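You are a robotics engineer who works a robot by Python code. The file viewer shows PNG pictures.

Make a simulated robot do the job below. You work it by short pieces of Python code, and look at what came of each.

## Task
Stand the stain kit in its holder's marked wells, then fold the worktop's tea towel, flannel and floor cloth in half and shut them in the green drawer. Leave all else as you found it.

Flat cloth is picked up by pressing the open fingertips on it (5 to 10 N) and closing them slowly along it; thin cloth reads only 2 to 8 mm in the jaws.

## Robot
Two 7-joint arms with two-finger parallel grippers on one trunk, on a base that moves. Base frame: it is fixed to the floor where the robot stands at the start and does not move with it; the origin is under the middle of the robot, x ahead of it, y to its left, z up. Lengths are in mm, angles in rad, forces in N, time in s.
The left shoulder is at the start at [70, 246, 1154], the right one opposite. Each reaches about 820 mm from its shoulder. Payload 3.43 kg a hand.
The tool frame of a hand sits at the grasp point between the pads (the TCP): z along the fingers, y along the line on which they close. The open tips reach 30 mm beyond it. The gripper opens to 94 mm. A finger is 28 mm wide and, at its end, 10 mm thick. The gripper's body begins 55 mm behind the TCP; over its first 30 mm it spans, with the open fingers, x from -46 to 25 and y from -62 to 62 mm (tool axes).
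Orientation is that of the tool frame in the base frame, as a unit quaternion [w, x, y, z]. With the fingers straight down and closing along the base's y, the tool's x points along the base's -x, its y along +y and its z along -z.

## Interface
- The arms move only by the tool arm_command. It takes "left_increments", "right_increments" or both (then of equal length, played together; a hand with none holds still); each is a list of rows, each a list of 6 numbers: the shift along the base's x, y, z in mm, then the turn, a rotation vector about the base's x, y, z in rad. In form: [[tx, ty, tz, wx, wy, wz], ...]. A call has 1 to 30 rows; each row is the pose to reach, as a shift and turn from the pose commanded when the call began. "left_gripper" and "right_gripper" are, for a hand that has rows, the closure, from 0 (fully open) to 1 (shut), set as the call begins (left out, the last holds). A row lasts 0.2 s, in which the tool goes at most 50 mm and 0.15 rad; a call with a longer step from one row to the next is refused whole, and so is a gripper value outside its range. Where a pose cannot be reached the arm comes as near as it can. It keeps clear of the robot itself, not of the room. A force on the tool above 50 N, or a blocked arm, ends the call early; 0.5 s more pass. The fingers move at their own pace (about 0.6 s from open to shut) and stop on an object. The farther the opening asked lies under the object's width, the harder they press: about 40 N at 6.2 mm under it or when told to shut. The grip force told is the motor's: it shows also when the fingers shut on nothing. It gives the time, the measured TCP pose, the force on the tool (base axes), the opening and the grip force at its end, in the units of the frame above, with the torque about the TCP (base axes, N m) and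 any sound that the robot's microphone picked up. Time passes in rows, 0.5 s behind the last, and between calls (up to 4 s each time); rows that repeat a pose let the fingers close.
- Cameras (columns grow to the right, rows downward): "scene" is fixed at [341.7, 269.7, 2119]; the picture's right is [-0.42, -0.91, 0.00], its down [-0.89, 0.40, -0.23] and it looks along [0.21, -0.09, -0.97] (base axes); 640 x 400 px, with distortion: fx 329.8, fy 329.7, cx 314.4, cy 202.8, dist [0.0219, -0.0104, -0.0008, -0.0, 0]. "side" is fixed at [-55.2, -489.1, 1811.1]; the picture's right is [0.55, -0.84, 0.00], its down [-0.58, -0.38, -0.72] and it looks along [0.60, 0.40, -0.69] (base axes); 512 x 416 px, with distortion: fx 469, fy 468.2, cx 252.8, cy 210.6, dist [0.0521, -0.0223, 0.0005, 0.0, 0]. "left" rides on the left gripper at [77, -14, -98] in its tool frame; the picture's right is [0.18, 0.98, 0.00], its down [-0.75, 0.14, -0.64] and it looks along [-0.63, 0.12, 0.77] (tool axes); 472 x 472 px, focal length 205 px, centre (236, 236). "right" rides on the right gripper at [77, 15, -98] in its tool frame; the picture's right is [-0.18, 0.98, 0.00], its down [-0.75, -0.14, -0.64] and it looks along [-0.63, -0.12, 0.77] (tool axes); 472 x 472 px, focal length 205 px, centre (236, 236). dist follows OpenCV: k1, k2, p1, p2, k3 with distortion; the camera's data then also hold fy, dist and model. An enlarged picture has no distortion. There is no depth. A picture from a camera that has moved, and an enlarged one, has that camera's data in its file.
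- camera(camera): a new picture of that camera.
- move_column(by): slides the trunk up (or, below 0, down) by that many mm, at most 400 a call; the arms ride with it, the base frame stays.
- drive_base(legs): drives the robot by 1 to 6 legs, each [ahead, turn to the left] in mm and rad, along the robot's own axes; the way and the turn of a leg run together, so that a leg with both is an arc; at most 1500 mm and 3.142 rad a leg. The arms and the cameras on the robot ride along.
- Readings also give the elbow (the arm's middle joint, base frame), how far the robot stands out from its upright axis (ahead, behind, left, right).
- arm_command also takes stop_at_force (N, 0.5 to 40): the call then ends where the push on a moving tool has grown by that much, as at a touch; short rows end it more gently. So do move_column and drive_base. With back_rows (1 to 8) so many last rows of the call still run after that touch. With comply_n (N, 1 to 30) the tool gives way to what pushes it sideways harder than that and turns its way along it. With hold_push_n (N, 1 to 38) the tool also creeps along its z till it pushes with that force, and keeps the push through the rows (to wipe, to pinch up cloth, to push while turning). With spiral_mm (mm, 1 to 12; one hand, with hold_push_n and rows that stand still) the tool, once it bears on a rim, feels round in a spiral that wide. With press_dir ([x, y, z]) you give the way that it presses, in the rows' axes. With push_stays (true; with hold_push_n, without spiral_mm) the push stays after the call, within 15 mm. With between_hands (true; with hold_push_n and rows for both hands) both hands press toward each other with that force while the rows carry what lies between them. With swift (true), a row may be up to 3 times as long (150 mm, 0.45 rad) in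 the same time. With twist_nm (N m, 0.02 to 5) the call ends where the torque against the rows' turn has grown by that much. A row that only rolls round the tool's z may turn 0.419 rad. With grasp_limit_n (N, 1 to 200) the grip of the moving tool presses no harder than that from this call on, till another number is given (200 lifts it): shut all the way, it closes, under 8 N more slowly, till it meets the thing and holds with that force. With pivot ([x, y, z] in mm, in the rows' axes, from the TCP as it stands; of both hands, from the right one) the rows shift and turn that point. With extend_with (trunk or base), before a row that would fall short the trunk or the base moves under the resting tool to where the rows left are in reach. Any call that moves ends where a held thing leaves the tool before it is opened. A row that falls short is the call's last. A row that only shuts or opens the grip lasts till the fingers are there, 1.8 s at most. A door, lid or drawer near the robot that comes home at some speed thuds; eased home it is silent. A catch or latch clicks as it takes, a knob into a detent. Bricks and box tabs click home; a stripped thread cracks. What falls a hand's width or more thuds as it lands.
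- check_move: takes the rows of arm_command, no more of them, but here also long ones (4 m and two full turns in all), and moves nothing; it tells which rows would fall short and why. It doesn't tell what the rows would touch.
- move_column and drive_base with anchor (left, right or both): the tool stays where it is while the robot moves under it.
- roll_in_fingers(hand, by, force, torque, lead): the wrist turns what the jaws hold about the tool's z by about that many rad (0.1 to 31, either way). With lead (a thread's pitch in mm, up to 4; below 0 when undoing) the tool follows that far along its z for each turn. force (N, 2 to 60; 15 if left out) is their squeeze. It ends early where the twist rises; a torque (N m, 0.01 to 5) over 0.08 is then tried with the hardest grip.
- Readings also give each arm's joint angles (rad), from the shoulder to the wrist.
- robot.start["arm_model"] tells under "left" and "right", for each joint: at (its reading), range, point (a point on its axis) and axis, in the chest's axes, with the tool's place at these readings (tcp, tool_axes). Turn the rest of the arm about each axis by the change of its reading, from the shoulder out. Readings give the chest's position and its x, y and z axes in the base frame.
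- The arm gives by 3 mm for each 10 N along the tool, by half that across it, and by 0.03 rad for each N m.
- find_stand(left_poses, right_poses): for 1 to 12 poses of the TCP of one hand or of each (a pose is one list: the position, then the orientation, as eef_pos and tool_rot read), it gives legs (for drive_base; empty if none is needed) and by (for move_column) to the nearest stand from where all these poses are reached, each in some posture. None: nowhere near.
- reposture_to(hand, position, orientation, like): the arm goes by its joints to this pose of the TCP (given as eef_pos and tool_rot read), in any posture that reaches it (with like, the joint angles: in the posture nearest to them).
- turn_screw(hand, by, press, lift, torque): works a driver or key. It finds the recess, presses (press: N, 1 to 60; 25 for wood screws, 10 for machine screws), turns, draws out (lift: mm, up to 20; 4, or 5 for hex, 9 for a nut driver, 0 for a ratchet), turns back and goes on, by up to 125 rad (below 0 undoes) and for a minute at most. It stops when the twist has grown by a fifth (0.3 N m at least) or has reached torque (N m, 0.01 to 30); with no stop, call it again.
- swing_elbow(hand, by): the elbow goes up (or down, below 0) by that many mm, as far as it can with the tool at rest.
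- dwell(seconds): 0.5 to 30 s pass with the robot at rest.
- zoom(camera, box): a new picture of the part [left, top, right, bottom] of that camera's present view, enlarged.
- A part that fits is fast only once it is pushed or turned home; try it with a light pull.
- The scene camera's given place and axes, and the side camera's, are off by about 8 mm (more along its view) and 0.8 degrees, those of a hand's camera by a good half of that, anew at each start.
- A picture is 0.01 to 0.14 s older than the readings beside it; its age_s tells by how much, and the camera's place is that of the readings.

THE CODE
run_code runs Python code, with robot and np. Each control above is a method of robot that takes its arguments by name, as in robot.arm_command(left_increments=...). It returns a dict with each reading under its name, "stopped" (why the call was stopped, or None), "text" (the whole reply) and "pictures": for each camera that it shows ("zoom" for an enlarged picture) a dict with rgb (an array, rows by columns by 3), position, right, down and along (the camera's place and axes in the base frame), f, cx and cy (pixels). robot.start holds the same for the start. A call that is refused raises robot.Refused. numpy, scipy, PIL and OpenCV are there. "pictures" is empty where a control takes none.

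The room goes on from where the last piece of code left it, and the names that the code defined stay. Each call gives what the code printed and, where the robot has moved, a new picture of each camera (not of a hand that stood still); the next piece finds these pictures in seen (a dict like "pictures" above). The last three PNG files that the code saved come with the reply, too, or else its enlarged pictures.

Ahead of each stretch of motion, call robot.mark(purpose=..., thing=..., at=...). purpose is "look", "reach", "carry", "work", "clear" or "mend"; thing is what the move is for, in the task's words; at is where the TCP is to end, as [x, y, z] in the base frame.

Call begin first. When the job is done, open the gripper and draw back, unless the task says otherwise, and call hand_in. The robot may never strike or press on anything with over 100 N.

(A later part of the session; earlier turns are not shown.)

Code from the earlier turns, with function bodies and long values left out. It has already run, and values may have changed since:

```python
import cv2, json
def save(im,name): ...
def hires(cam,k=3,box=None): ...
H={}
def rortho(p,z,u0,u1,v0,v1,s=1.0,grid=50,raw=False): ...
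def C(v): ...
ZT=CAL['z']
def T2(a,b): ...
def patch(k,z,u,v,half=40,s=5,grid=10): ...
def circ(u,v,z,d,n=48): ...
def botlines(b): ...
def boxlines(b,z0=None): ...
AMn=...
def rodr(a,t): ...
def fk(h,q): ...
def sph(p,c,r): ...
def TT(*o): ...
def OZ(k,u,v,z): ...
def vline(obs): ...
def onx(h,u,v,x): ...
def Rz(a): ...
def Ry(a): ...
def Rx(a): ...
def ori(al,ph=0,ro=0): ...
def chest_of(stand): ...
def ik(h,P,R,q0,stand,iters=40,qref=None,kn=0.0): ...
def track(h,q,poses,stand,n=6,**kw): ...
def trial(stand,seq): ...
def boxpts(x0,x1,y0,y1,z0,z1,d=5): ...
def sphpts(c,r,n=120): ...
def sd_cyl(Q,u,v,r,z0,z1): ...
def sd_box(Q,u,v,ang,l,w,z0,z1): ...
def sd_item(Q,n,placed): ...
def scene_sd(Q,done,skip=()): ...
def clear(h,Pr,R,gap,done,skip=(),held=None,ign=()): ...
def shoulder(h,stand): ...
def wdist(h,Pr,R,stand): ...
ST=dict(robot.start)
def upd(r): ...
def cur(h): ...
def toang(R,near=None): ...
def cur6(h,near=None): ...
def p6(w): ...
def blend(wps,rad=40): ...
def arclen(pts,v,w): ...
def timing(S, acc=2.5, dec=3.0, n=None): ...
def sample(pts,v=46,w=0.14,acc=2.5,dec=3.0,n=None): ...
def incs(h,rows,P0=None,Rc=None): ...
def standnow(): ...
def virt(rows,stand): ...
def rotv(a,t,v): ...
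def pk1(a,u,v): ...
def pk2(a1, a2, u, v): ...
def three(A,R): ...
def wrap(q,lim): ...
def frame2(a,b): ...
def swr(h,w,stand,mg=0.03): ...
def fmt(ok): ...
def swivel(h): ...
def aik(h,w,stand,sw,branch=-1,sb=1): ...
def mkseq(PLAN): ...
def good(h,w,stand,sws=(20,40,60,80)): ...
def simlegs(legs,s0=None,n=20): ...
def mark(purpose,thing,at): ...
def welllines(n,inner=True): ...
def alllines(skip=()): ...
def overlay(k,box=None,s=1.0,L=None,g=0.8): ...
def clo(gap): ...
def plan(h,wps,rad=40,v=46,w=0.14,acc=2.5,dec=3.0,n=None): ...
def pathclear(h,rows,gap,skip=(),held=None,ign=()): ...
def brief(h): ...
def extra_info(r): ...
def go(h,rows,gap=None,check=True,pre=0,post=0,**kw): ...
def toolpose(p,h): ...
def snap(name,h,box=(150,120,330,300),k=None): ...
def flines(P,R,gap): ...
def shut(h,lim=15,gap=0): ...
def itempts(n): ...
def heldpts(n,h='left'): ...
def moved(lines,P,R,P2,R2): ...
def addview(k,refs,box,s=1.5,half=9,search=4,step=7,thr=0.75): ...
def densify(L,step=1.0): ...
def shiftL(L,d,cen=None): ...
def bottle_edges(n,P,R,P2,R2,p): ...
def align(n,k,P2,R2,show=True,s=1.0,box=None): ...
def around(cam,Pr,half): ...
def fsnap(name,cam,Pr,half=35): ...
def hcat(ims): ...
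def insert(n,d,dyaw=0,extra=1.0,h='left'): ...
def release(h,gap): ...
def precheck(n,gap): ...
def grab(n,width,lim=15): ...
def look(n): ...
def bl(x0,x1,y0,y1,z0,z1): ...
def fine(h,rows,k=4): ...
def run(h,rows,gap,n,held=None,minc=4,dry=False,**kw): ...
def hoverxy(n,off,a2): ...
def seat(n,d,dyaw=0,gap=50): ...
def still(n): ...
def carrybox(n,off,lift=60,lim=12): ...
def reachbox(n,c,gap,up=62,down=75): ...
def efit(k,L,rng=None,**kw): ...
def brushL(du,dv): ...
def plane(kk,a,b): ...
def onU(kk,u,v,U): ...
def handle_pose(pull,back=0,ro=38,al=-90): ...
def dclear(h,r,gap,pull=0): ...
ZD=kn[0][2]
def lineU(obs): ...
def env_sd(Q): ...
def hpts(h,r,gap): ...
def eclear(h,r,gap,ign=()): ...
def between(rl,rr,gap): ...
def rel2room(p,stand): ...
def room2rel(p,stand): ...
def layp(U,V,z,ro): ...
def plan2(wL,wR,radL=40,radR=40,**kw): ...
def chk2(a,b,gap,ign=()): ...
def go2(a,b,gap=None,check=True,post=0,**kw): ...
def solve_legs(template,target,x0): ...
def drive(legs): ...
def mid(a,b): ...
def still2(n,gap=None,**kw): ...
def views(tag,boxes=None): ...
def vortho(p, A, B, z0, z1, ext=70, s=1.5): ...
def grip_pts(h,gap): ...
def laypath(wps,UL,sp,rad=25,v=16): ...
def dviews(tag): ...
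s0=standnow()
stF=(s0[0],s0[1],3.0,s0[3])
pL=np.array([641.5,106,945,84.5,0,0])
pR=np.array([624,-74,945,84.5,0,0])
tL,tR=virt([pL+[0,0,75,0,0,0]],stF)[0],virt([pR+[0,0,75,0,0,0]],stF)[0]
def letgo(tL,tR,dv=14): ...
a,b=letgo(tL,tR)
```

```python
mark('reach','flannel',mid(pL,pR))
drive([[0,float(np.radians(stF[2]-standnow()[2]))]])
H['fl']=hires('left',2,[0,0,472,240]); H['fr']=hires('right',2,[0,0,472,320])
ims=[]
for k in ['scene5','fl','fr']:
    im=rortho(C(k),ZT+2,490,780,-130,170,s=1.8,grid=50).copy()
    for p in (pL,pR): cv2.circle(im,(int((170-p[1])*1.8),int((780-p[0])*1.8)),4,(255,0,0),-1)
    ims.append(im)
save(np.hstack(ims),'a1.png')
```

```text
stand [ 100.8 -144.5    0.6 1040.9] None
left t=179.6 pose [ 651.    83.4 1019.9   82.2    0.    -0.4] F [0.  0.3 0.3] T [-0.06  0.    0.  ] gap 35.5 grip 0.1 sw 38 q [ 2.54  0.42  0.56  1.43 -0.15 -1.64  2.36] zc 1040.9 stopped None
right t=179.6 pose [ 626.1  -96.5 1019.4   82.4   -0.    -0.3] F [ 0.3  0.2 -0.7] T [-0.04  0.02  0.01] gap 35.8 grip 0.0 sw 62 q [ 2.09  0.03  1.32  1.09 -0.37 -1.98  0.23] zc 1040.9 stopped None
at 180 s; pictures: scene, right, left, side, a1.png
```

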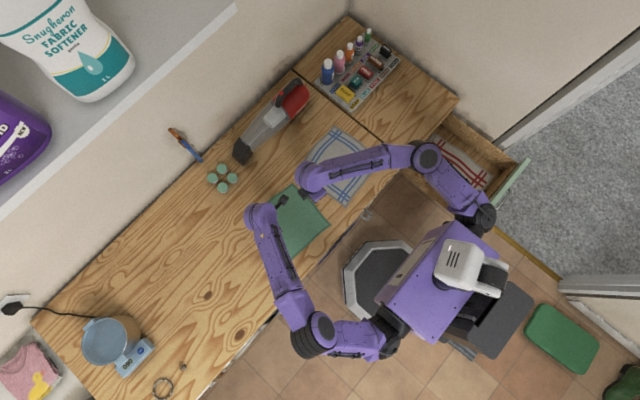

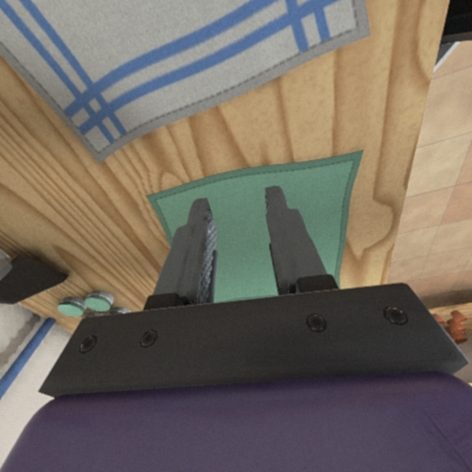

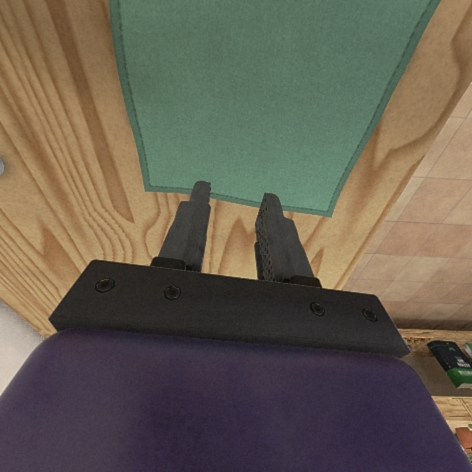

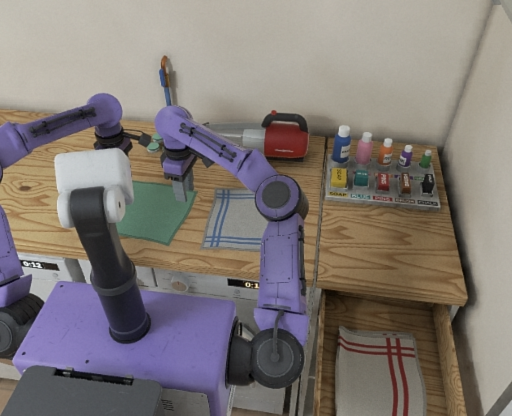

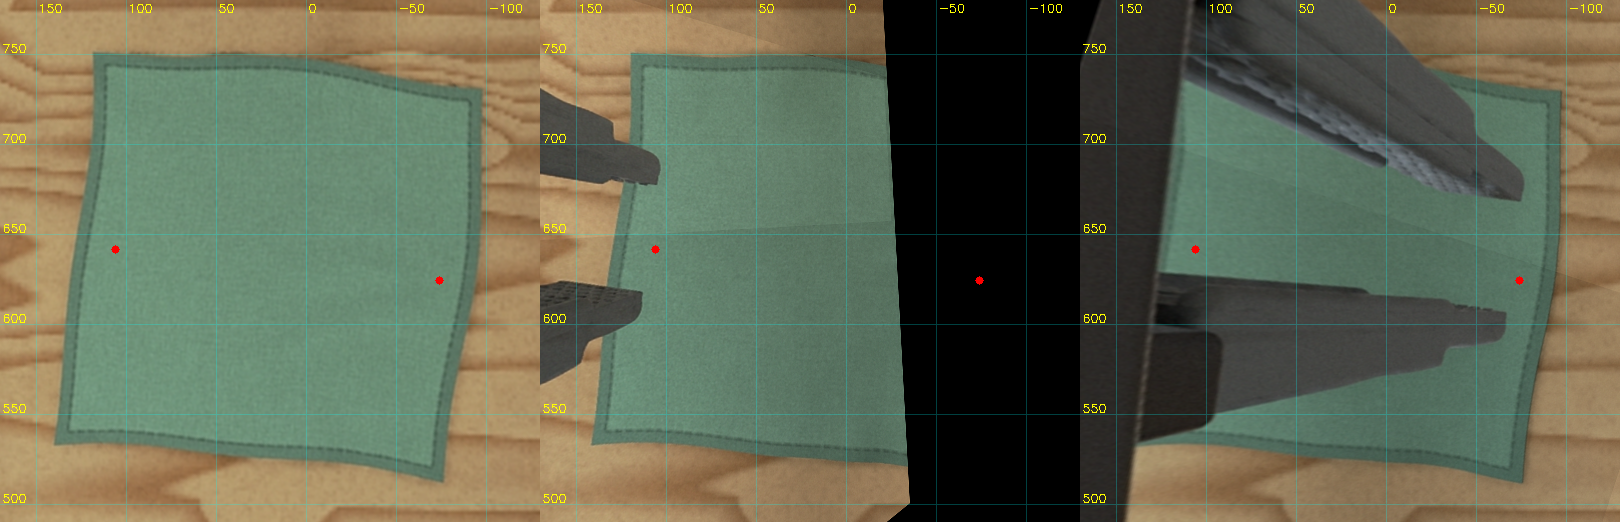

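```python
def pinch(name,pL,pR,gap):
    a,b=plan2([pL],[pR],v=26,dec=4); chk2(a,b,gap,['top'])
    mark('reach',name,mid(pL,pR)); go2(a,b,gap=gap)
    mark('work',name,mid(pL,pR)-[0,0,6]); still2(6,hold_push_n=7)
    assert ST['left_force'][2]>4 and ST['right_force'][2]>4
    still2(7,gap=0,hold_push_n=7,grasp_limit_n=25)
pL=np.array([641.5,108,947,84.5,0,0]); pR=np.array([624,-71.5,947,84.5,0,0])
pinch('flannel',pL,pR,58)
H['p1']=hires('scene',5,[235,170,345,275]); H['p1s']=hires('side',4,[85,150,210,255])
save(views('p1'),'a1.png'); save(hcat([rortho(C(k),ZT+2,490,780,-130,170,s=1.8,grid=50) for k in['p1','p1s']]),'b1.png')
```

```text
min left (196, 'jars') right (227, 'jars') between 23 rows 7
left t=181.4 pose [641.4 108.2 946.9  84.3   0.2  -0. ] F [ 0.  -0.2  0.5] T [0.03 0.01 0.01] gap 57.5 grip 0.1 sw 38 q [ 2.5   0.49  0.48  1.58 -0.31 -1.43  2.33] zc 1040.9 stopped None
right t=181.4 pose [623.5 -71.1 947.   84.3  -0.2   0. ] F [ 0.5 -0.2 -0.5] T [ 0.02  0.07 -0.01] gap 57.7 grip 0.0 sw 64 q [ 1.97 -0.02  1.29  1.13 -0.52 -1.82  0.18] zc 1040.9 stopped None
  >> left joints allow a turn about the tool's z of: [6.283, -1.396]
  >> right joints allow a turn about the tool's z of: [3.142, -3.84]
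left t=182.7 pose [640.8 107.9 941.4  84.3   0.3  -0.1] F [1.8 0.6 8.5] T [ 0.05  0.14 -0.03] gap 57.5 grip 0.1 sw 38 q [ 2.49  0.48  0.48  1.58 -0.32 -1.41  2.32] zc 1041.1 stopped None
right t=182.7 pose [623.1 -71.6 941.7  84.2  -0.   -0.2] F [2.  1.2 8.3] T [-0.06  0.11  0.  ] gap 57.6 grip 0.0 sw 64 q [ 1.96 -0.01  1.29  1.13 -0.53 -1.8   0.18] zc 1041.1 stopped None
  >> left_mean force: [0.59, 0.32, 3.62]
  >> right_mean force: [0.76, 0.98, 3.74]
  >> left joints allow a turn about the tool's z of: [6.283, -1.396]
  >> right joints allow a turn about the tool's z of: [3.142, -3.84]
left t=186.4 pose [640.  107.8 941.5  84.5   0.1  -0.5] F [ 0.1 -0.   7.4] T [0.11 0.1  0.01] gap 2.6 grip 24.6 sw 38 q [ 2.5   0.48  0.47  1.59 -0.32 -1.4   2.32] zc 1040.9 stopped None
right t=186.4 pose [622.6 -71.4 941.7  84.5  -0.1  -0.4] F [0.2 0.5 7.3] T [-0.16 -0.02  0.02] gap 5.9 grip 25.9 sw 64 q [ 1.97 -0.02  1.28  1.13 -0.53 -1.8   0.17] zc 1040.9 stopped None
  >> left_mean force: [0.05, -0.38, 7.05]
  >> right_mean force: [0.01, 1.24, 7.09]
  >> left joints allow a turn about the tool's z of: [6.283, -1.396]
  >> right joints allow a turn about the tool's z of: [2.967, -3.84]
at 186 s; pictures: scene, right, left, side, a1.png, b1.png
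```

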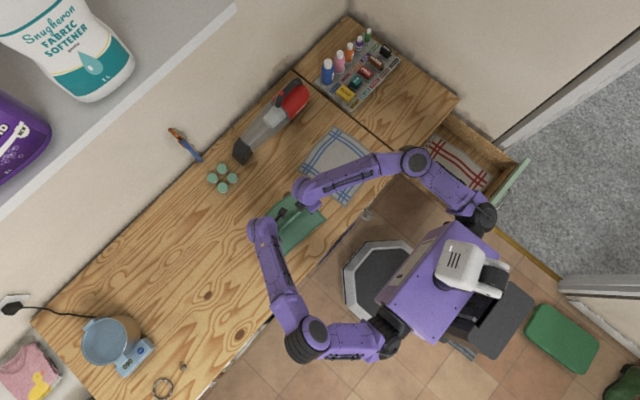

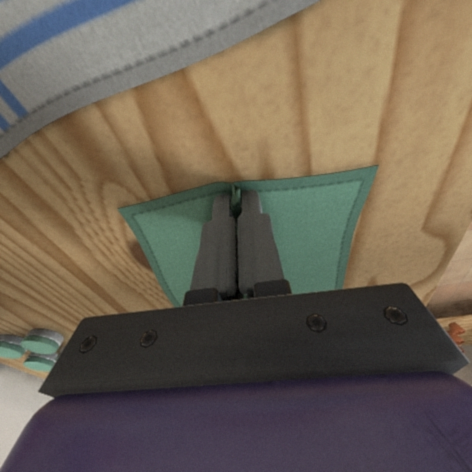

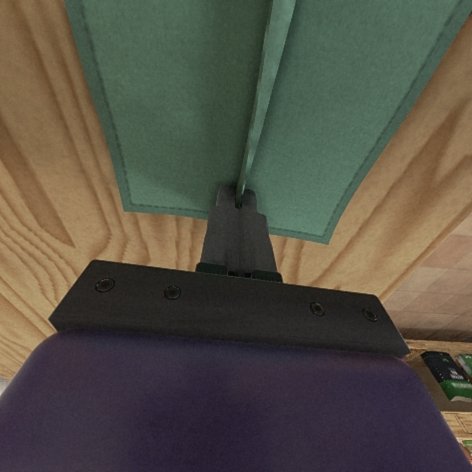

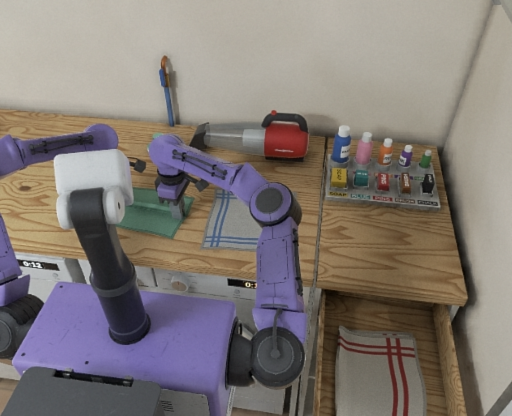

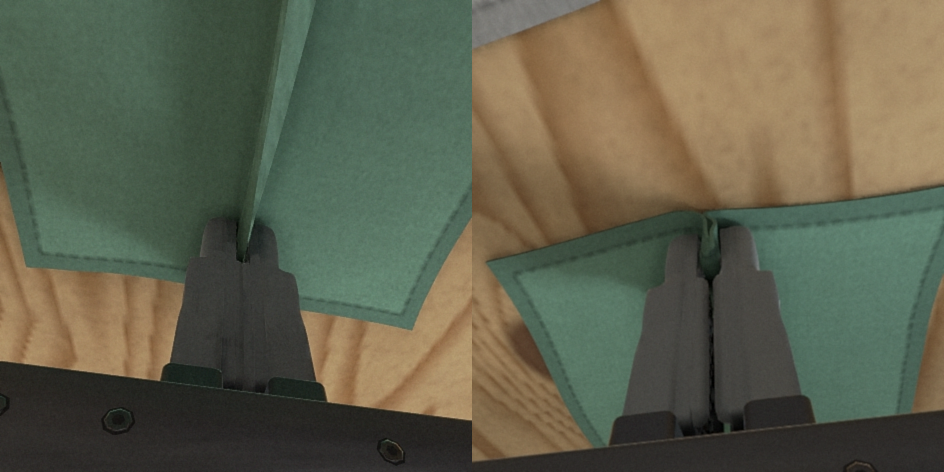

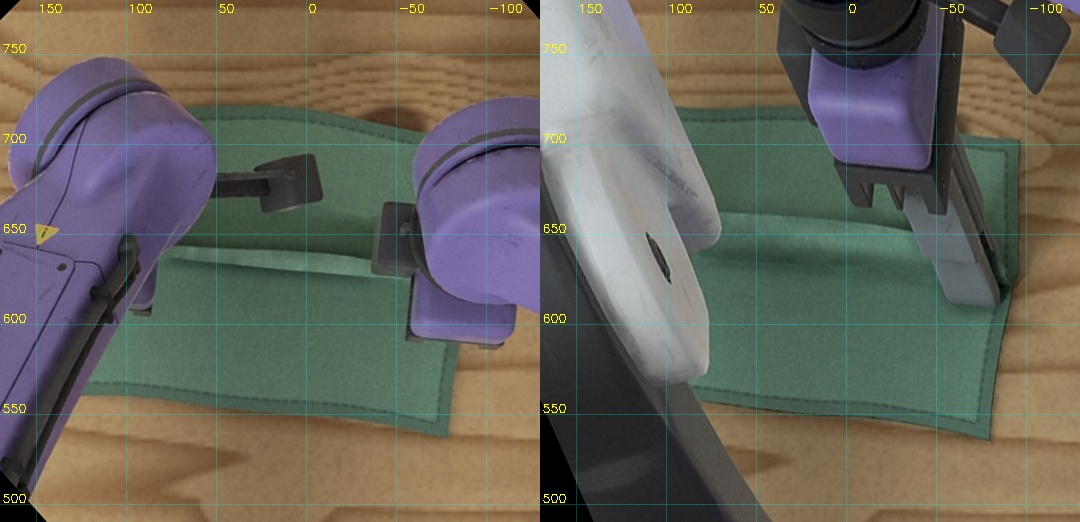

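```python
def liftfold(name,dz):
    cL,cR=cur6('left',90),cur6('right',90)
    a,b=plan2([cL+[0,0,dz,0,0,0]],[cR+[0,0,dz,0,0,0]],v=20,acc=3,dec=4)
    mark('work',name,mid(a[-1],b[-1])); go2(a,b)
liftfold('flannel',120)
H['p2s']=hires('side',4,[85,130,230,240]); cL,cR=cur6('left',90),cur6('right',90)
save(hcat([vortho(C('p2s'),cL,cR,890,1100,s=2),views('p2')]),'a1.png')
```

```text
left t=188.8 pose [ 641.4  108.3 1057.6   84.5   -0.1   -0.3] F [ 0.2 -0.3 -0.2] T [0.01 0.04 0.  ] gap 2.6 grip 24.6 sw 37 q [ 2.63  0.42  0.5   1.4  -0.05 -1.74  2.37] zc 1040.0 stopped None
right t=188.8 pose [ 623.9  -70.9 1058.    84.5   -0.1   -0.3] F [ 0.4 -0.2 -0.7] T [0.01 0.04 0.  ] gap 5.5 grip 24.8 sw 60 q [ 2.13 -0.1   1.34  0.89 -0.24 -2.11  0.23] zc 1040.0 stopped None
  >> left joints allow a turn about the tool's z of: [6.283, -1.222]
  >> right joints allow a turn about the tool's z of: [2.618, -3.84]
at 190 s; pictures: scene, right, left, side, a1.png
```

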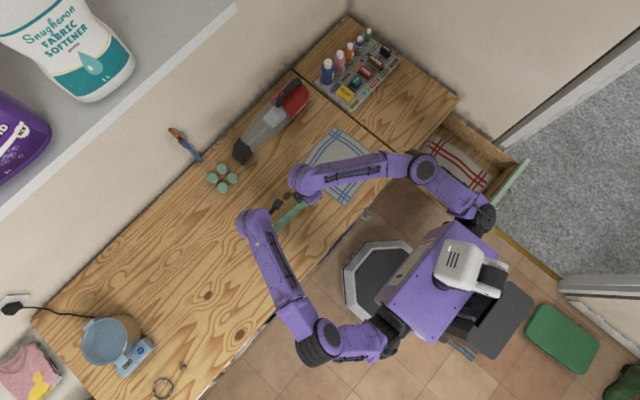

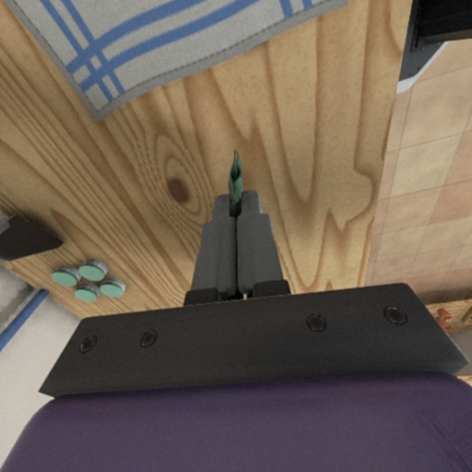

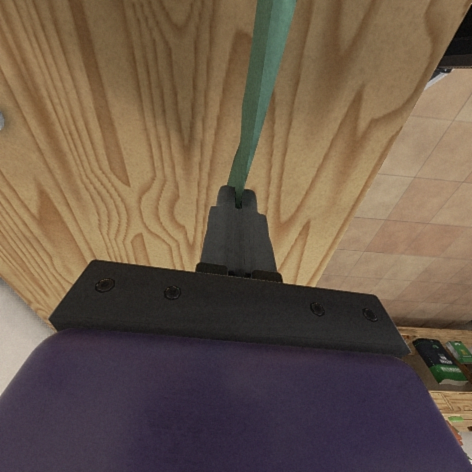

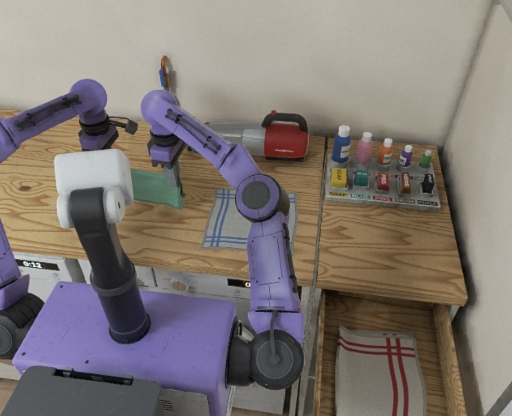

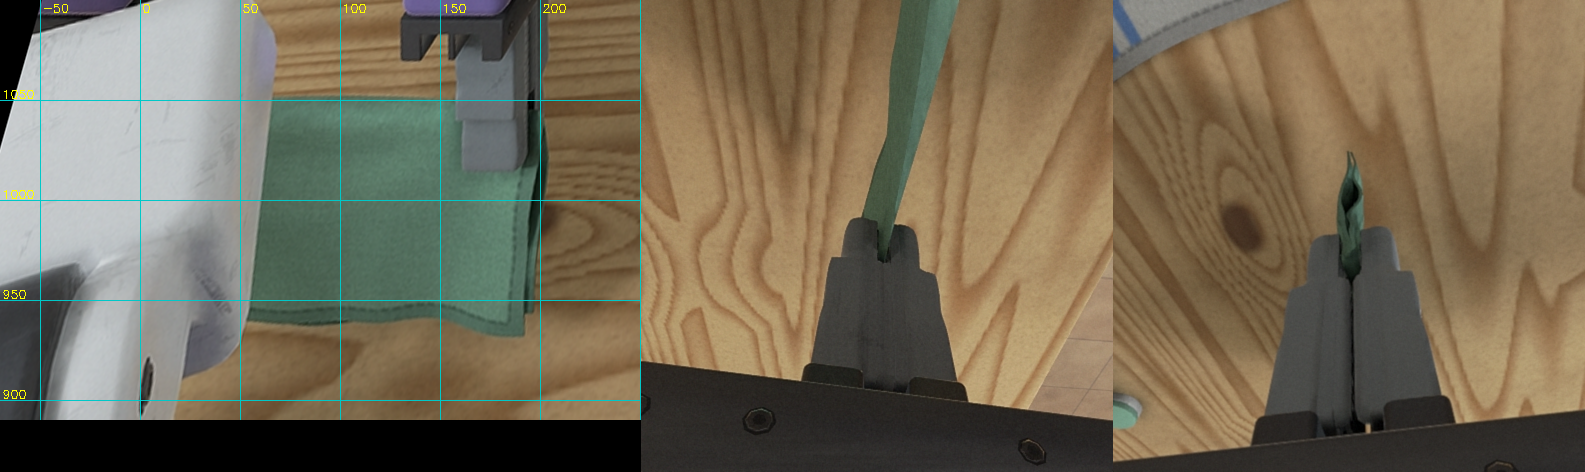

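```python
mark('carry','flannel',[312,-655,1058])
drive([[0,float(np.radians(-85.5))]])
cL,cR=cur6('left',0),cur6('right',0); sp=np.linalg.norm((cL-cR)[:2]); print(sp)
def laypath(wps,UL,sp,rad=25,vfast=30,vslow=14,zslow=900):
    c=cur6('left',0); cr=cur6('right',0)
    pts=blend([c]+[layp(UL,*w) for w in wps],rad)
    ds=np.linalg.norm(np.diff(pts[:,:3],axis=0),axis=1); vv=np.interp(pts[1:,2],[zslow-20,zslow+50],[vslow,vfast])
    s=np.r_[0,np.cumsum(np.maximum(ds/vv,1e-9))]; u=timing(s[-1],3,3)*s[-1]
    a=np.array([np.interp(u,s,pts[:,i]) for i in range(6)]).T
    b=a.copy(); t=np.minimum(1,np.linspace(0,3,len(a)+1)[1:,None]); d0=cr-c; d1=np.array([-sp,0,0,0,0,0]); d=d0+(d1-d0)*t
    d[:,:3]*=(np.linalg.norm(d0[:3])*(1-t)+sp*t)/np.linalg.norm(d[:,:3],axis=1,keepdims=True)
    return a,b+d
a,b=laypath([(-745,960,3),(-750,872,7),(-735,846,9),(-700,816,12),(-668,808,14)],398,sp-0.3,rad=[50,15,15,20])
print(a[:,:3].round().T); o=chk2(a,b,4,['floor'])
print(robot.check_move(left_increments=incs('left',a),right_increments=incs('right',b))['text'])
```

```text
stand [ 100.3 -144.6  -84.  1040. ] None
left t=193.8 pose [ 401.7 -659.  1057.8   -0.4   -0.2   -0.2] F [-1.  -0.3 -0.1] T [0.04 0.01 0.02] gap 2.6 grip 24.7 sw 37 q [ 2.63  0.42  0.5   1.4  -0.04 -1.74  2.36] zc 1040.0 stopped None
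right t=193.8 pose [ 221.6 -658.6 1058.    -0.2   -0.    -0.2] F [ 1.  -0.2 -0.6] T [0.02 0.02 0.04] gap 2.5 grip 23.3 sw 60 q [ 2.13 -0.1   1.33  0.89 -0.24 -2.11  0.22] zc 1040.0 stopped None
180.1427211962781
[[ 402.  401.  401.  400.  399.  398.  398.  398.  398.  398.  398.  398.  398.  398.  398.  398.  398.  398.  398.  398.]
 [-662. -672. -687. -706. -724. -738. -746. -748. -749. -749. -745. -739. -731. -721. -711. -699. -687. -677. -670. -668.]
 [1054. 1043. 1025. 1004.  982.  957.  931.  910.  892.  878.  865.  853.  843.  834.  825.  818.  813.  810.  809.  808.]]
min left (13, 'far') right (10, 'panel') between 22 rows 20
every row is in reach
at 194 s; pictures: scene, right, left, side
```

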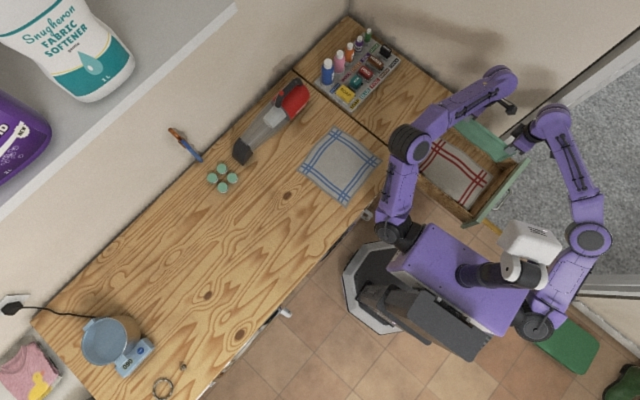

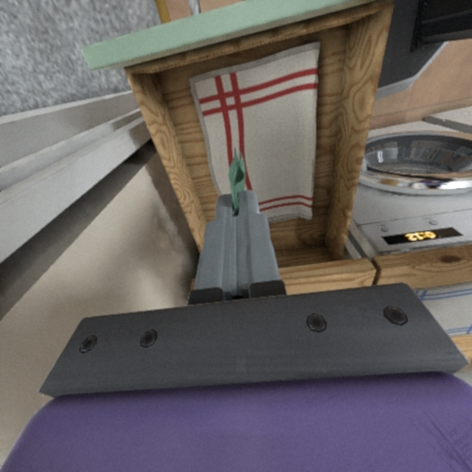

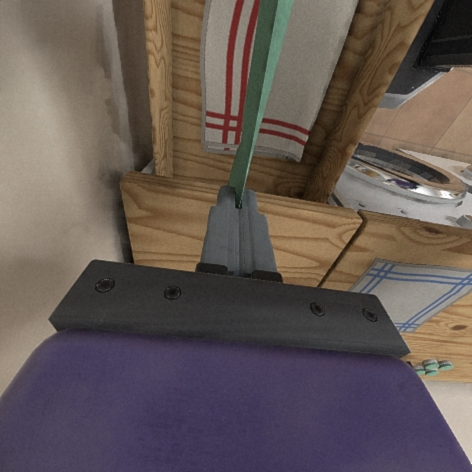

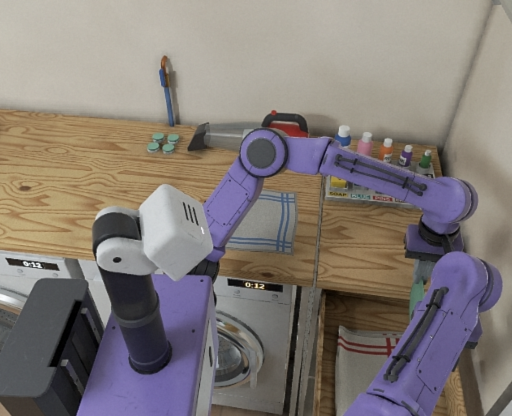

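```python
mark('carry','flannel',mid(a[-1],b[-1])); go2(a,b); dviews('q5')
```

```text
left t=198.5 pose [ 398.1 -668.   807.7   -0.     0.1  -13.7] F [-0.4 -1.   0.4] T [0.15 0.09 0.  ] gap 2.6 grip 24.6 sw 27 q [ 2.38  0.38  0.28  1.78 -0.7  -0.65  2.26] zc 1039.8 stopped None
right t=198.5 pose [ 218.5 -668.5  808.    -0.1    0.2  -13.7] F [ 0.8 -1.  -1.2] T [ 0.09  0.08 -0.01] gap 2.5 grip 23.3 sw 54 q [ 1.9  -0.03  1.03  1.35 -0.99 -1.29  0.2 ] zc 1039.8 stopped None
  >> left joints allow a turn about the tool's z of: [5.76, -1.92]
  >> right joints allow a turn about the tool's z of: [2.793, -3.316]
at 198 s; pictures: scene, right, left, side, a1.png, b1.png
```

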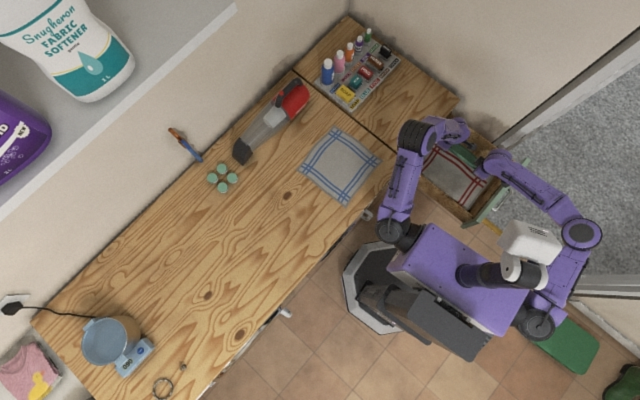

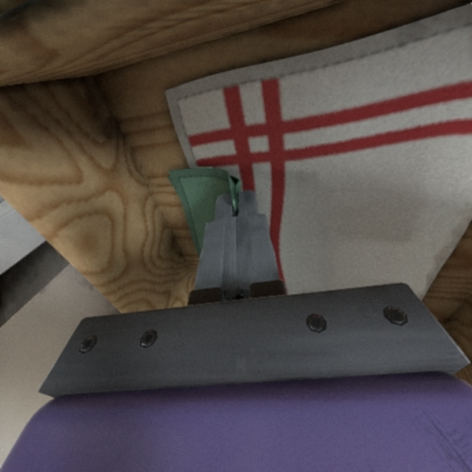

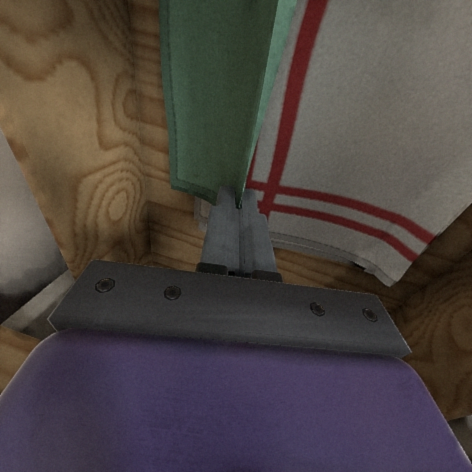

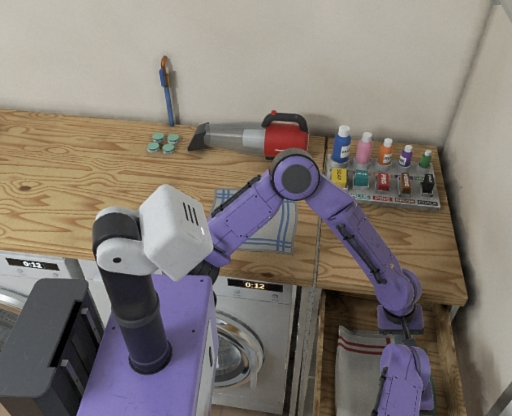

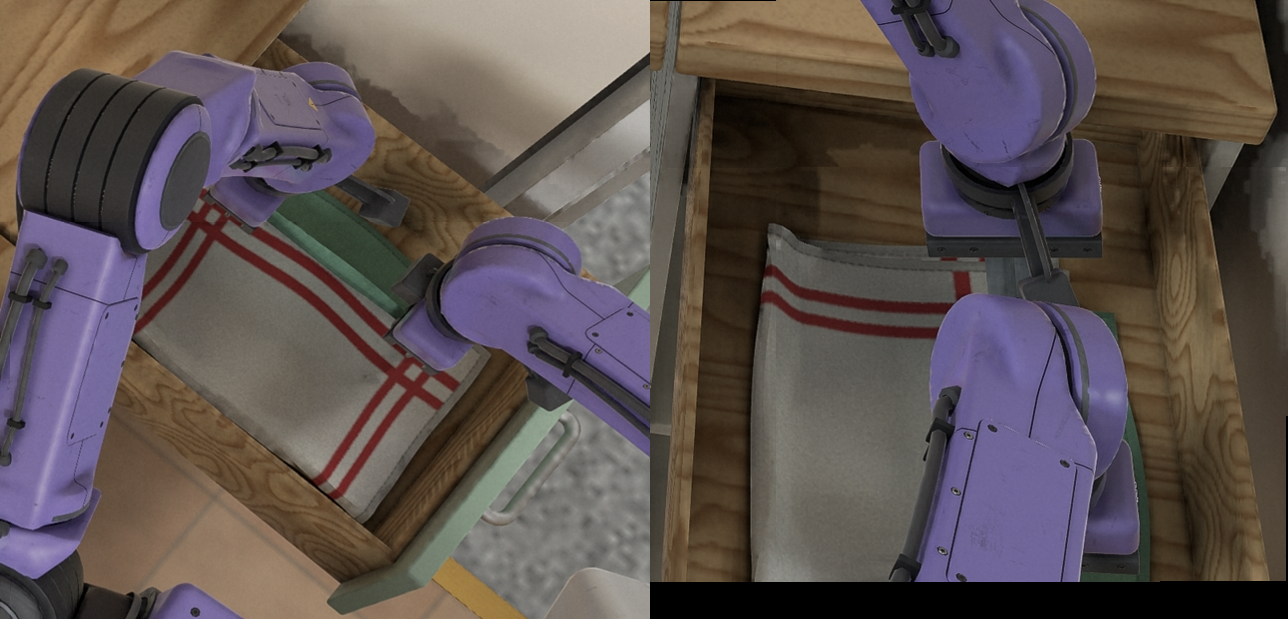

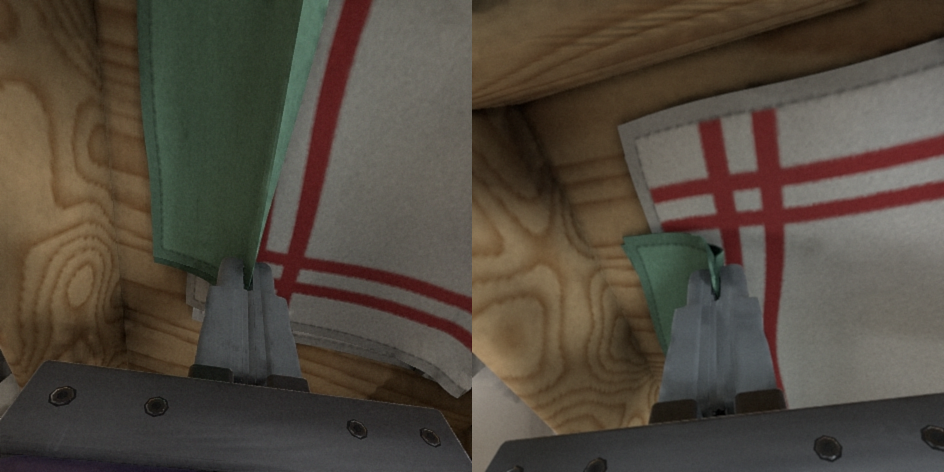

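```python
print(standnow(),cur6('left'),cur6('right'))
```

```text
(np.float64(100.22347177886691), np.float64(-144.52164441560535), np.float64(-84.0068851845094), np.float64(1039.8)) [ 398.14 -668.    807.7    -0.01    0.14  -13.66] [ 218.48 -668.48  808.     -0.13    0.15  -13.66]
at 198 s; pictures: none, as the robot has not moved
```

```python
print(list(H.keys()))
p=robot.camera(camera='scene')['pictures']['scene']; save(p['rgb'],'a1.png')
p=robot.camera(camera='side')['pictures']['side']; save(p['rgb'],'b1.png')
```

```text
['scene0', 'side0', 'left0', 'right0', 'sceneK', 'sideK', 'left1', 'g1', 'left2', 'g2', 'g3', 'left3', 's3', 'pre', 's4', 'c4', 'l4', 'st', 'side5', 'right5', 'scene5', 'side6', 'scene6', 'kit', 'h1', 'd1', 'd1c', 'd1l', 'd2', 'd2c', 'd2l', 'tl', 'tr', 'p1', 'p1s', 'p1l', 'p1r', 'p2', 'p2s', 'p2l', 'q1', 'q1s', 'q1r', 'q2', 'q2s', 'q2r', 'q2l', 'q3', 'q3s', 'q3r', 'q3l', 'q4', 'q4s', 'q4r', 'q4l', 'fl', 'fr', 'p2r', 'q5', 'q5s', 'q5r', 'q5l']
at 198 s; pictures: a1.png, b1.png
```

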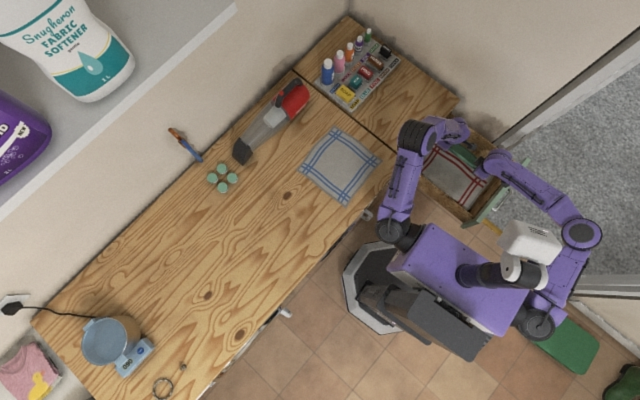

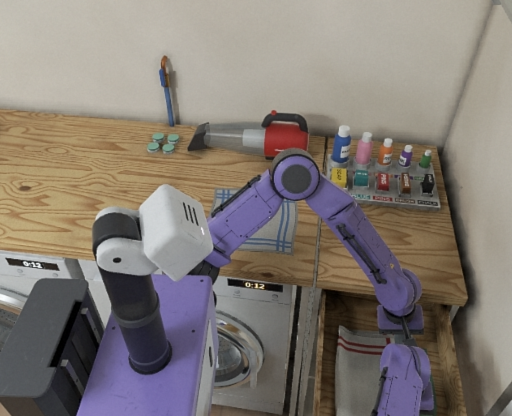

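```python
H['fc']=hires('scene',6,[280,110,400,220])
im=rortho(C('fc'),ZT+3,470,820,-440,-100,s=2.4,grid=50); save(im,'a1.png')
save(hcat([H['q5']['rgb'],H['q5s']['rgb']]),'b1.png')
save(hcat([H['q5l']['rgb'],H['q5r']['rgb']]),'c1.png')
```

```text
at 198 s; pictures: a1.png, b1.png, c1.png
```

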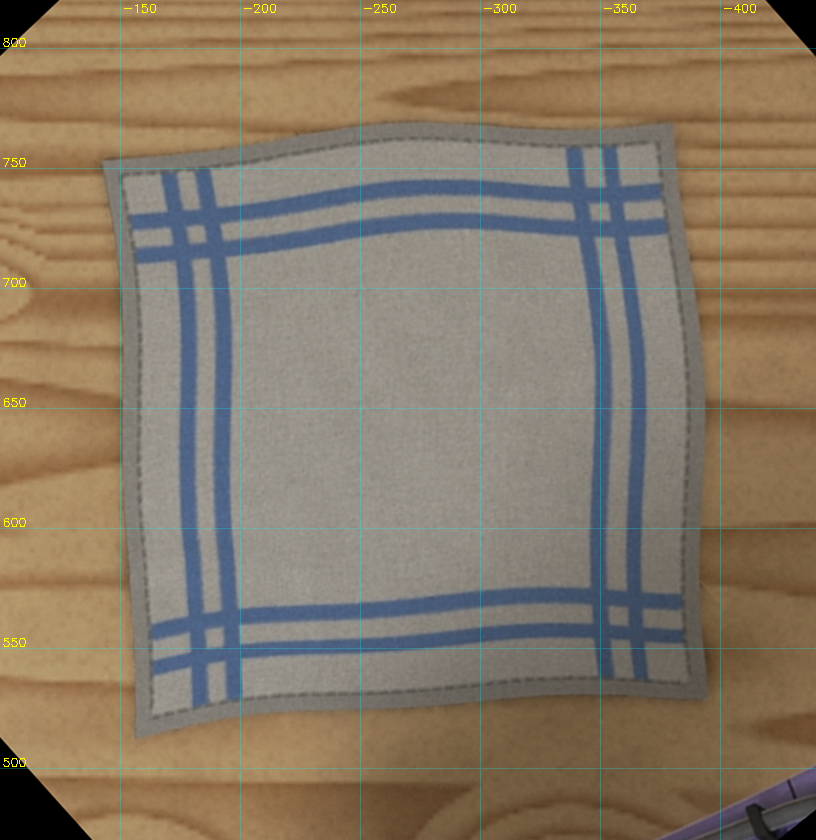

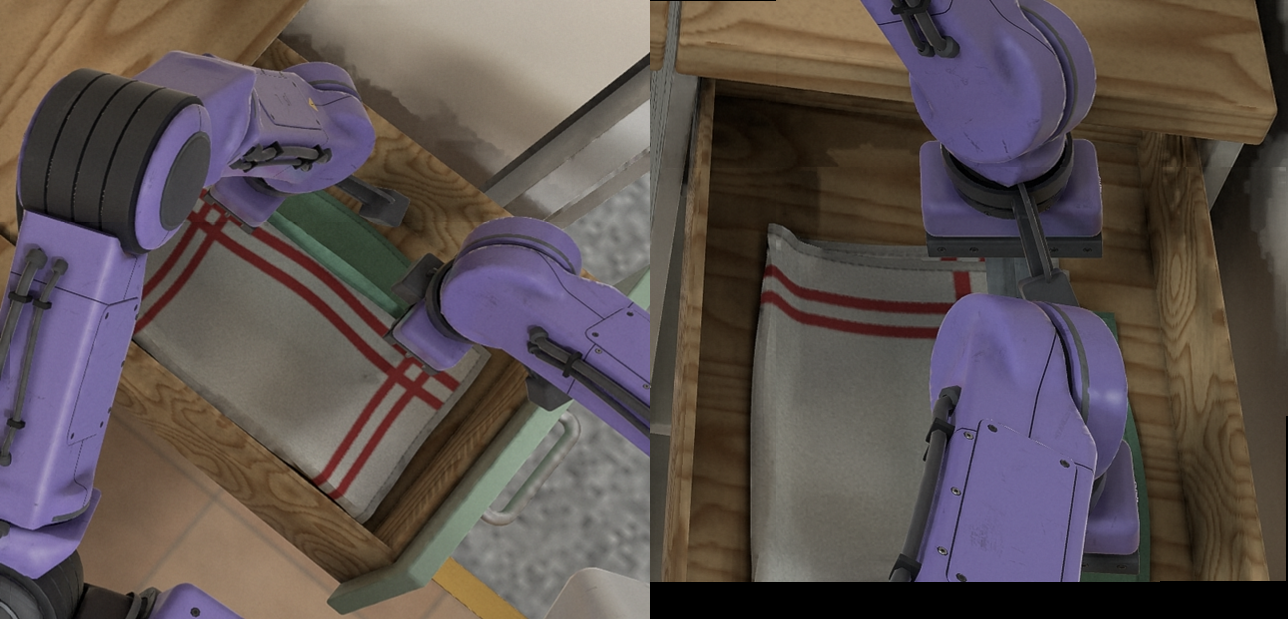

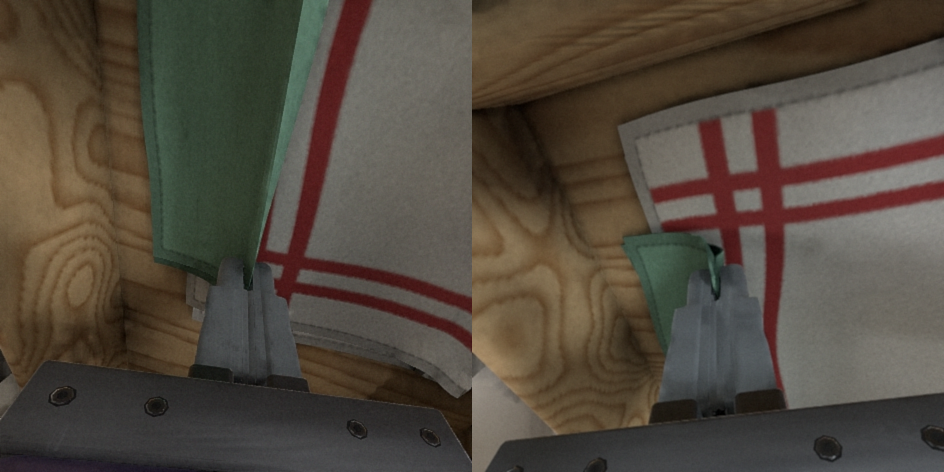

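```python
pL=np.array([636.,-173,947,93.5,0,0]); pR=np.array([648.5,-369,947,93.5,0,0])
print('spacing',np.linalg.norm(pL[:2]-pR[:2]))
s0=standnow()
for zc in (1040,1100,1154):
  for hd in (-5,-10,-15,-20,-25,-30,-35):
    st=(s0[0],s0[1],hd,zc)
    print(zc,hd,'| L',fmt(swr('left',pL,st)),fmt(swr('left',pL+[0,0,130,0,0,0],st)),'| R',fmt(swr('right',pR,st)),fmt(swr('right',pR+[0,0,130,0,0,0],st)), room2rel(pL,st).round(0)[:4],room2rel(pR,st).round(0)[:4])
brief('left');brief('right')
```

```text
spacing 196.3981924560407
1040 -5 | L 0..30,70..120 -10..20,60..100 | R -20..120 -20..100 [536.  18. 947.  98.] [ 566. -176.  947.   98.]
1040 -10 | L -10..30,70..120 -10..20,60..100 | R -20..120 -20..100 [533.  65. 947. 104.] [ 579. -126.  947.  104.]
1040 -15 | L -10..30,70..110 -20..20,60..100 | R -10..120 -20..100 [525. 111. 947. 108.] [588. -75. 947. 108.]
1040 -20 | L -20..30,60..110 -20..20,60..100 | R 0..130 -10..110 [513. 156. 947. 114.] [592. -23. 947. 114.]
1040 -25 | L -20..30,60..110 -20..20,60..100 | R 10..140 - [498. 201. 947. 118.] [592.  28. 947. 118.]
1040 -30 | L -20..30,60..110 60..100 | R 40..130 - [478. 243. 947. 124.] [587.  80. 947. 124.]
1040 -35 | L -20..30,60..110 50..100 | R - - [455. 284. 947. 128.] [578. 131. 947. 128.]
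1100 -5 | L 0..30,80..130 -10..30,70..110 | R -20..130 -20..110 [536.  18. 947.  98.] [ 566. -176.  947.   98.]
1100 -10 | L -10..30,70..130 -10..30,60..110 | R -10..130 -20..110 [533.  65. 947. 104.] [ 579. -126.  947.  104.]
1100 -15 | L -10..30,70..120 -20..20,60..110 | R -10..140 -10..110 [525. 111. 947. 108.] [588. -75. 947. 108.]
1100 -20 | L -10..30,60..120 -20..20,60..100 | R 0..150 -10..120 [513. 156. 947. 114.] [592. -23. 947. 114.]
1100 -25 | L -20..30,60..120 -20..20,60..100 | R 10..150 10..130 [498. 201. 947. 118.] [592.  28. 947. 118.]
1100 -30 | L -20..30,60..120 -20..20,60..100 | R 30..140 - [478. 243. 947. 124.] [587.  80. 947. 124.]
1100 -35 | L -20..30,60..110 60..100 | R - - [455. 284. 947. 128.] [578. 131. 947. 128.]
1154 -5 | L 0..30,80..140 0..30,70..120 | R -20..140 -20..110 [536.  18. 947.  98.] [ 566. -176.  947.   98.]
1154 -10 | L 0..30,80..140 -10..30,70..110 | R -10..140 -20..120 [533.  65. 947. 104.] [ 579. -126.  947.  104.]
1154 -15 | L -10..30,70..130 -10..30,60..110 | R -10..150 -10..120 [525. 111. 947. 108.] [588. -75. 947. 108.]
1154 -20 | L -10..30,70..130 -20..30,60..110 | R 0..150 0..130 [513. 156. 947. 114.] [592. -23. 947. 114.]
1154 -25 | L -20..30,60..130 -20..30,60..110 | R 10..150 10..140 [498. 201. 947. 118.] [592.  28. 947. 118.]
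1154 -30 | L -20..30,60..120 -20..30,60..110 | R 40..150 50..120 [478. 243. 947. 124.] [587.  80. 947. 124.]
1154 -35 | L -20..20,60..110 -20..30,60..110 | R - - [455. 284. 947. 128.] [578. 131. 947. 128.]
left t=198.5 pose [ 398.1 -668.   807.7   -0.     0.1  -13.7] F [-0.4 -1.   0.4] T [0.15 0.09 0.  ] gap 2.6 grip 24.6 sw 27 q [ 2.38  0.38  0.28  1.78 -0.7  -0.65  2.26] zc 1039.8 stopped None
right t=198.5 pose [ 218.5 -668.5  808.    -0.1    0.2  -13.7] F [ 0.8 -1.  -1.2] T [ 0.09  0.08 -0.01] gap 2.5 grip 23.3 sw 54 q [ 1.9  -0.03  1.03  1.35 -0.99 -1.29  0.2 ] zc 1039.8 stopped None
at 198 s; pictures: none, as the robot has not moved
```

```python
print(AMn['left']['lim'].round(2))
def sweep(rL,rR,st0,hd1,gap):
    relL,relR=room2rel(rL,st0),room2rel(rR,st0); o=[]
    for hd in np.linspace(st0[2],hd1,30):
        st=(st0[0],st0[1],hd,st0[3]); o.append((eclear('left',rel2room(relL,st),gap),eclear('right',rel2room(relR,st),gap)))
    print('sweep',min(x[0] for x in o),min(x[1] for x in o))
for hd in (-14,-18,-22):
    stF=(s0[0],s0[1],hd,s0[3])
    tL=virt([pL+[0,0,75,0,0,0]],stF)[0]; tR=virt([pR+[0,0,75,0,0,0]],stF)[0]
    a,b=letgo(tL,tR); print(hd,tL.round(),tR.round()); chk2(a,b,36,['floor'])
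    sweep(tL,tR,s0,hd,36)
    a2=np.vstack([a,virt([pL+[0,0,z,0,0,0] for z in (40,0,-8,40,85,130)],stF)]); b2=np.vstack([b,virt([pR+[0,0,z,0,0,0] for z in (40,0,-8,40,85,130)],stF)])
    print(len(a2),robot.check_move(left_increments=incs('left',a2),right_increments=incs('right',b2))['text'])
```

```text
[[-1.15  2.97]
 [-0.4   2.57]
 [-2.57  2.57]
 [ 0.03  2.51]
 [-2.86  2.86]
 [-2.86  2.86]
 [-3.    3.  ]]
-14 [ 257. -658. 1022.   23.    0.    0.] [  77. -737. 1022.   23.    0.    0.]
min left (18, 'top') right (10, 'panel') between 22 rows 14
sweep (84, 'top') (38, 'wall')
20 every row is in reach
-18 [ 292. -646. 1022.   27.    0.    0.] [ 118. -737. 1022.   27.    0.    0.]
min left (18, 'top') right (10, 'panel') between 21 rows 13
sweep (84, 'top') (40, 'wall')
19 every row is in reach
-22 [ 327. -631. 1022.   31.    0.    0.] [ 159. -734. 1022.   31.    0.    0.]
min left (18, 'top') right (10, 'panel') between 20 rows 14
sweep (84, 'top') (38, 'wall')
20 every row is in reach
at 198 s; pictures: scene, side
```

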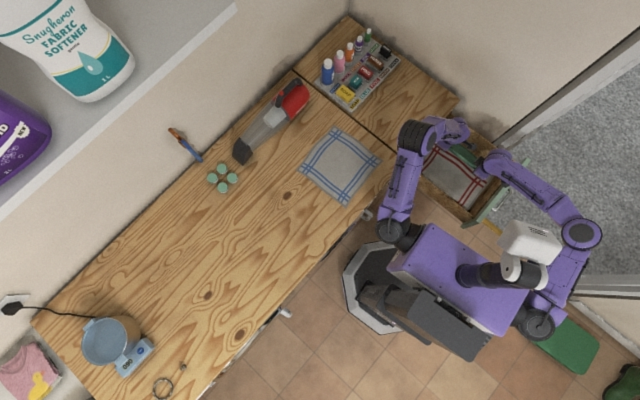

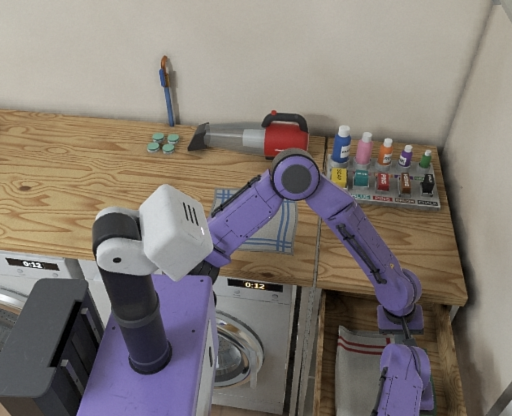

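```python
hdF=-17
stF=(s0[0],s0[1],hdF,s0[3])
off=np.array([-40,0,75,0,0,0])
tL=virt([pL+off],stF)[0]; tR=virt([pR+off],stF)[0]
a,b=letgo(tL,tR); print(tL.round(),tR.round()); o=chk2(a,b,36,['floor'])
sweep(tL,tR,s0,hdF,36)
for i,(x,y) in enumerate(zip(a,b)): print(x.round(0),y.round(0),eclear('left',x,36,['floor']),eclear('right',y,36,['floor']),between(x,y,36))
```

```text
[ 268. -612. 1022.   26.    0.    0.] [  92. -700. 1022.   26.    0.    0.]
min left (18, 'top') right (10, 'panel') between 22 rows 13
sweep (84, 'top') (76, 'wall')
[ 398. -664.  808.   -0.    0.  -14.] [ 218. -664.  808.   -0.    0.  -14.] (18, 'top') (10, 'panel') 22
[ 398. -659.  809.   -0.    0.  -14.] [ 218. -659.  809.   -0.    0.  -14.] (18, 'top') (11, 'panel') 22
[ 398. -655.  813.   -0.    0.  -14.] [ 218. -656.  813.   -0.    0.  -14.] (18, 'top') (15, 'panel') 22
[ 398. -653.  824.   -0.    0.  -14.] [ 218. -654.  824.   -0.    0.  -14.] (18, 'top') (25, 'panel') 22
[ 398. -652.  844.   -0.    0.  -14.] [ 218. -652.  844.   -0.    0.  -14.] (18, 'top') (45, 'panel') 22
[ 398. -651.  874.   -0.    0.  -12.] [ 218. -652.  874.   -0.    0.  -12.] (23, 'top') (74, 'inner') 22
[ 394. -649.  913.    1.    0.  -10.] [ 214. -653.  913.    1.    0.  -10.] (53, 'top') (78, 'panel') 22
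[ 376. -643.  947.    5.    0.   -7.] [ 196. -659.  947.    5.    0.   -7.] (72, 'top') (72, 'panel') 22
[ 347. -635.  972.   10.    0.   -5.] [ 168. -670.  972.   10.    0.   -5.] (104, 'top') (73, 'panel') 24
[ 315. -626.  992.   17.    0.   -3.] [ 138. -682.  992.   17.    0.   -3.] (138, 'top') (89, 'panel') 28
[ 289. -618. 1009.   22.    0.   -1.] [ 112. -692. 1009.   22.    0.   -1.] (138, 'wall') (106, 'panel') 34
[ 273. -614. 1019.   25.    0.   -0.] [  97. -698. 1019.   25.    0.   -0.] (137, 'wall') (114, 'wall') 37
[ 268. -612. 1022.   26.    0.    0.] [  92. -700. 1022.   26.    0.    0.] (137, 'wall') (115, 'wall') 39
at 198 s; pictures: none, as the robot has not moved
```

```python
mark('clear','flannel',mid(tL,tR)); go2(a,b,gap=36); dviews('q6')
```

```text
left t=201.6 pose [ 267.6 -612.1 1022.1   26.5   -0.1   -0.3] F [ 0.3 -0.3  0.3] T [ 0.03  0.05 -0.01] gap 35.6 grip 0.1 sw 18 q [ 2.78  0.14  0.48  1.67  0.11 -1.44  2.87] zc 1040.0 stopped None
right t=201.6 pose [  91.7 -699.6 1022.4   26.7    0.1   -0.6] F [-0.5 -0.4 -1.1] T [ 0.07 -0.04  0.01] gap 35.5 grip 0.0 sw 67 q [ 2.1   0.32  1.29  1.26 -0.41 -1.99 -0.39] zc 1040.0 stopped None
  >> left joints allow a turn about the tool's z of: [6.283, -0.524]
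  >> right joints allow a turn about the tool's z of: [4.189, -3.316]
at 202 s; pictures: scene, right, left, side, a1.png, b1.png
```

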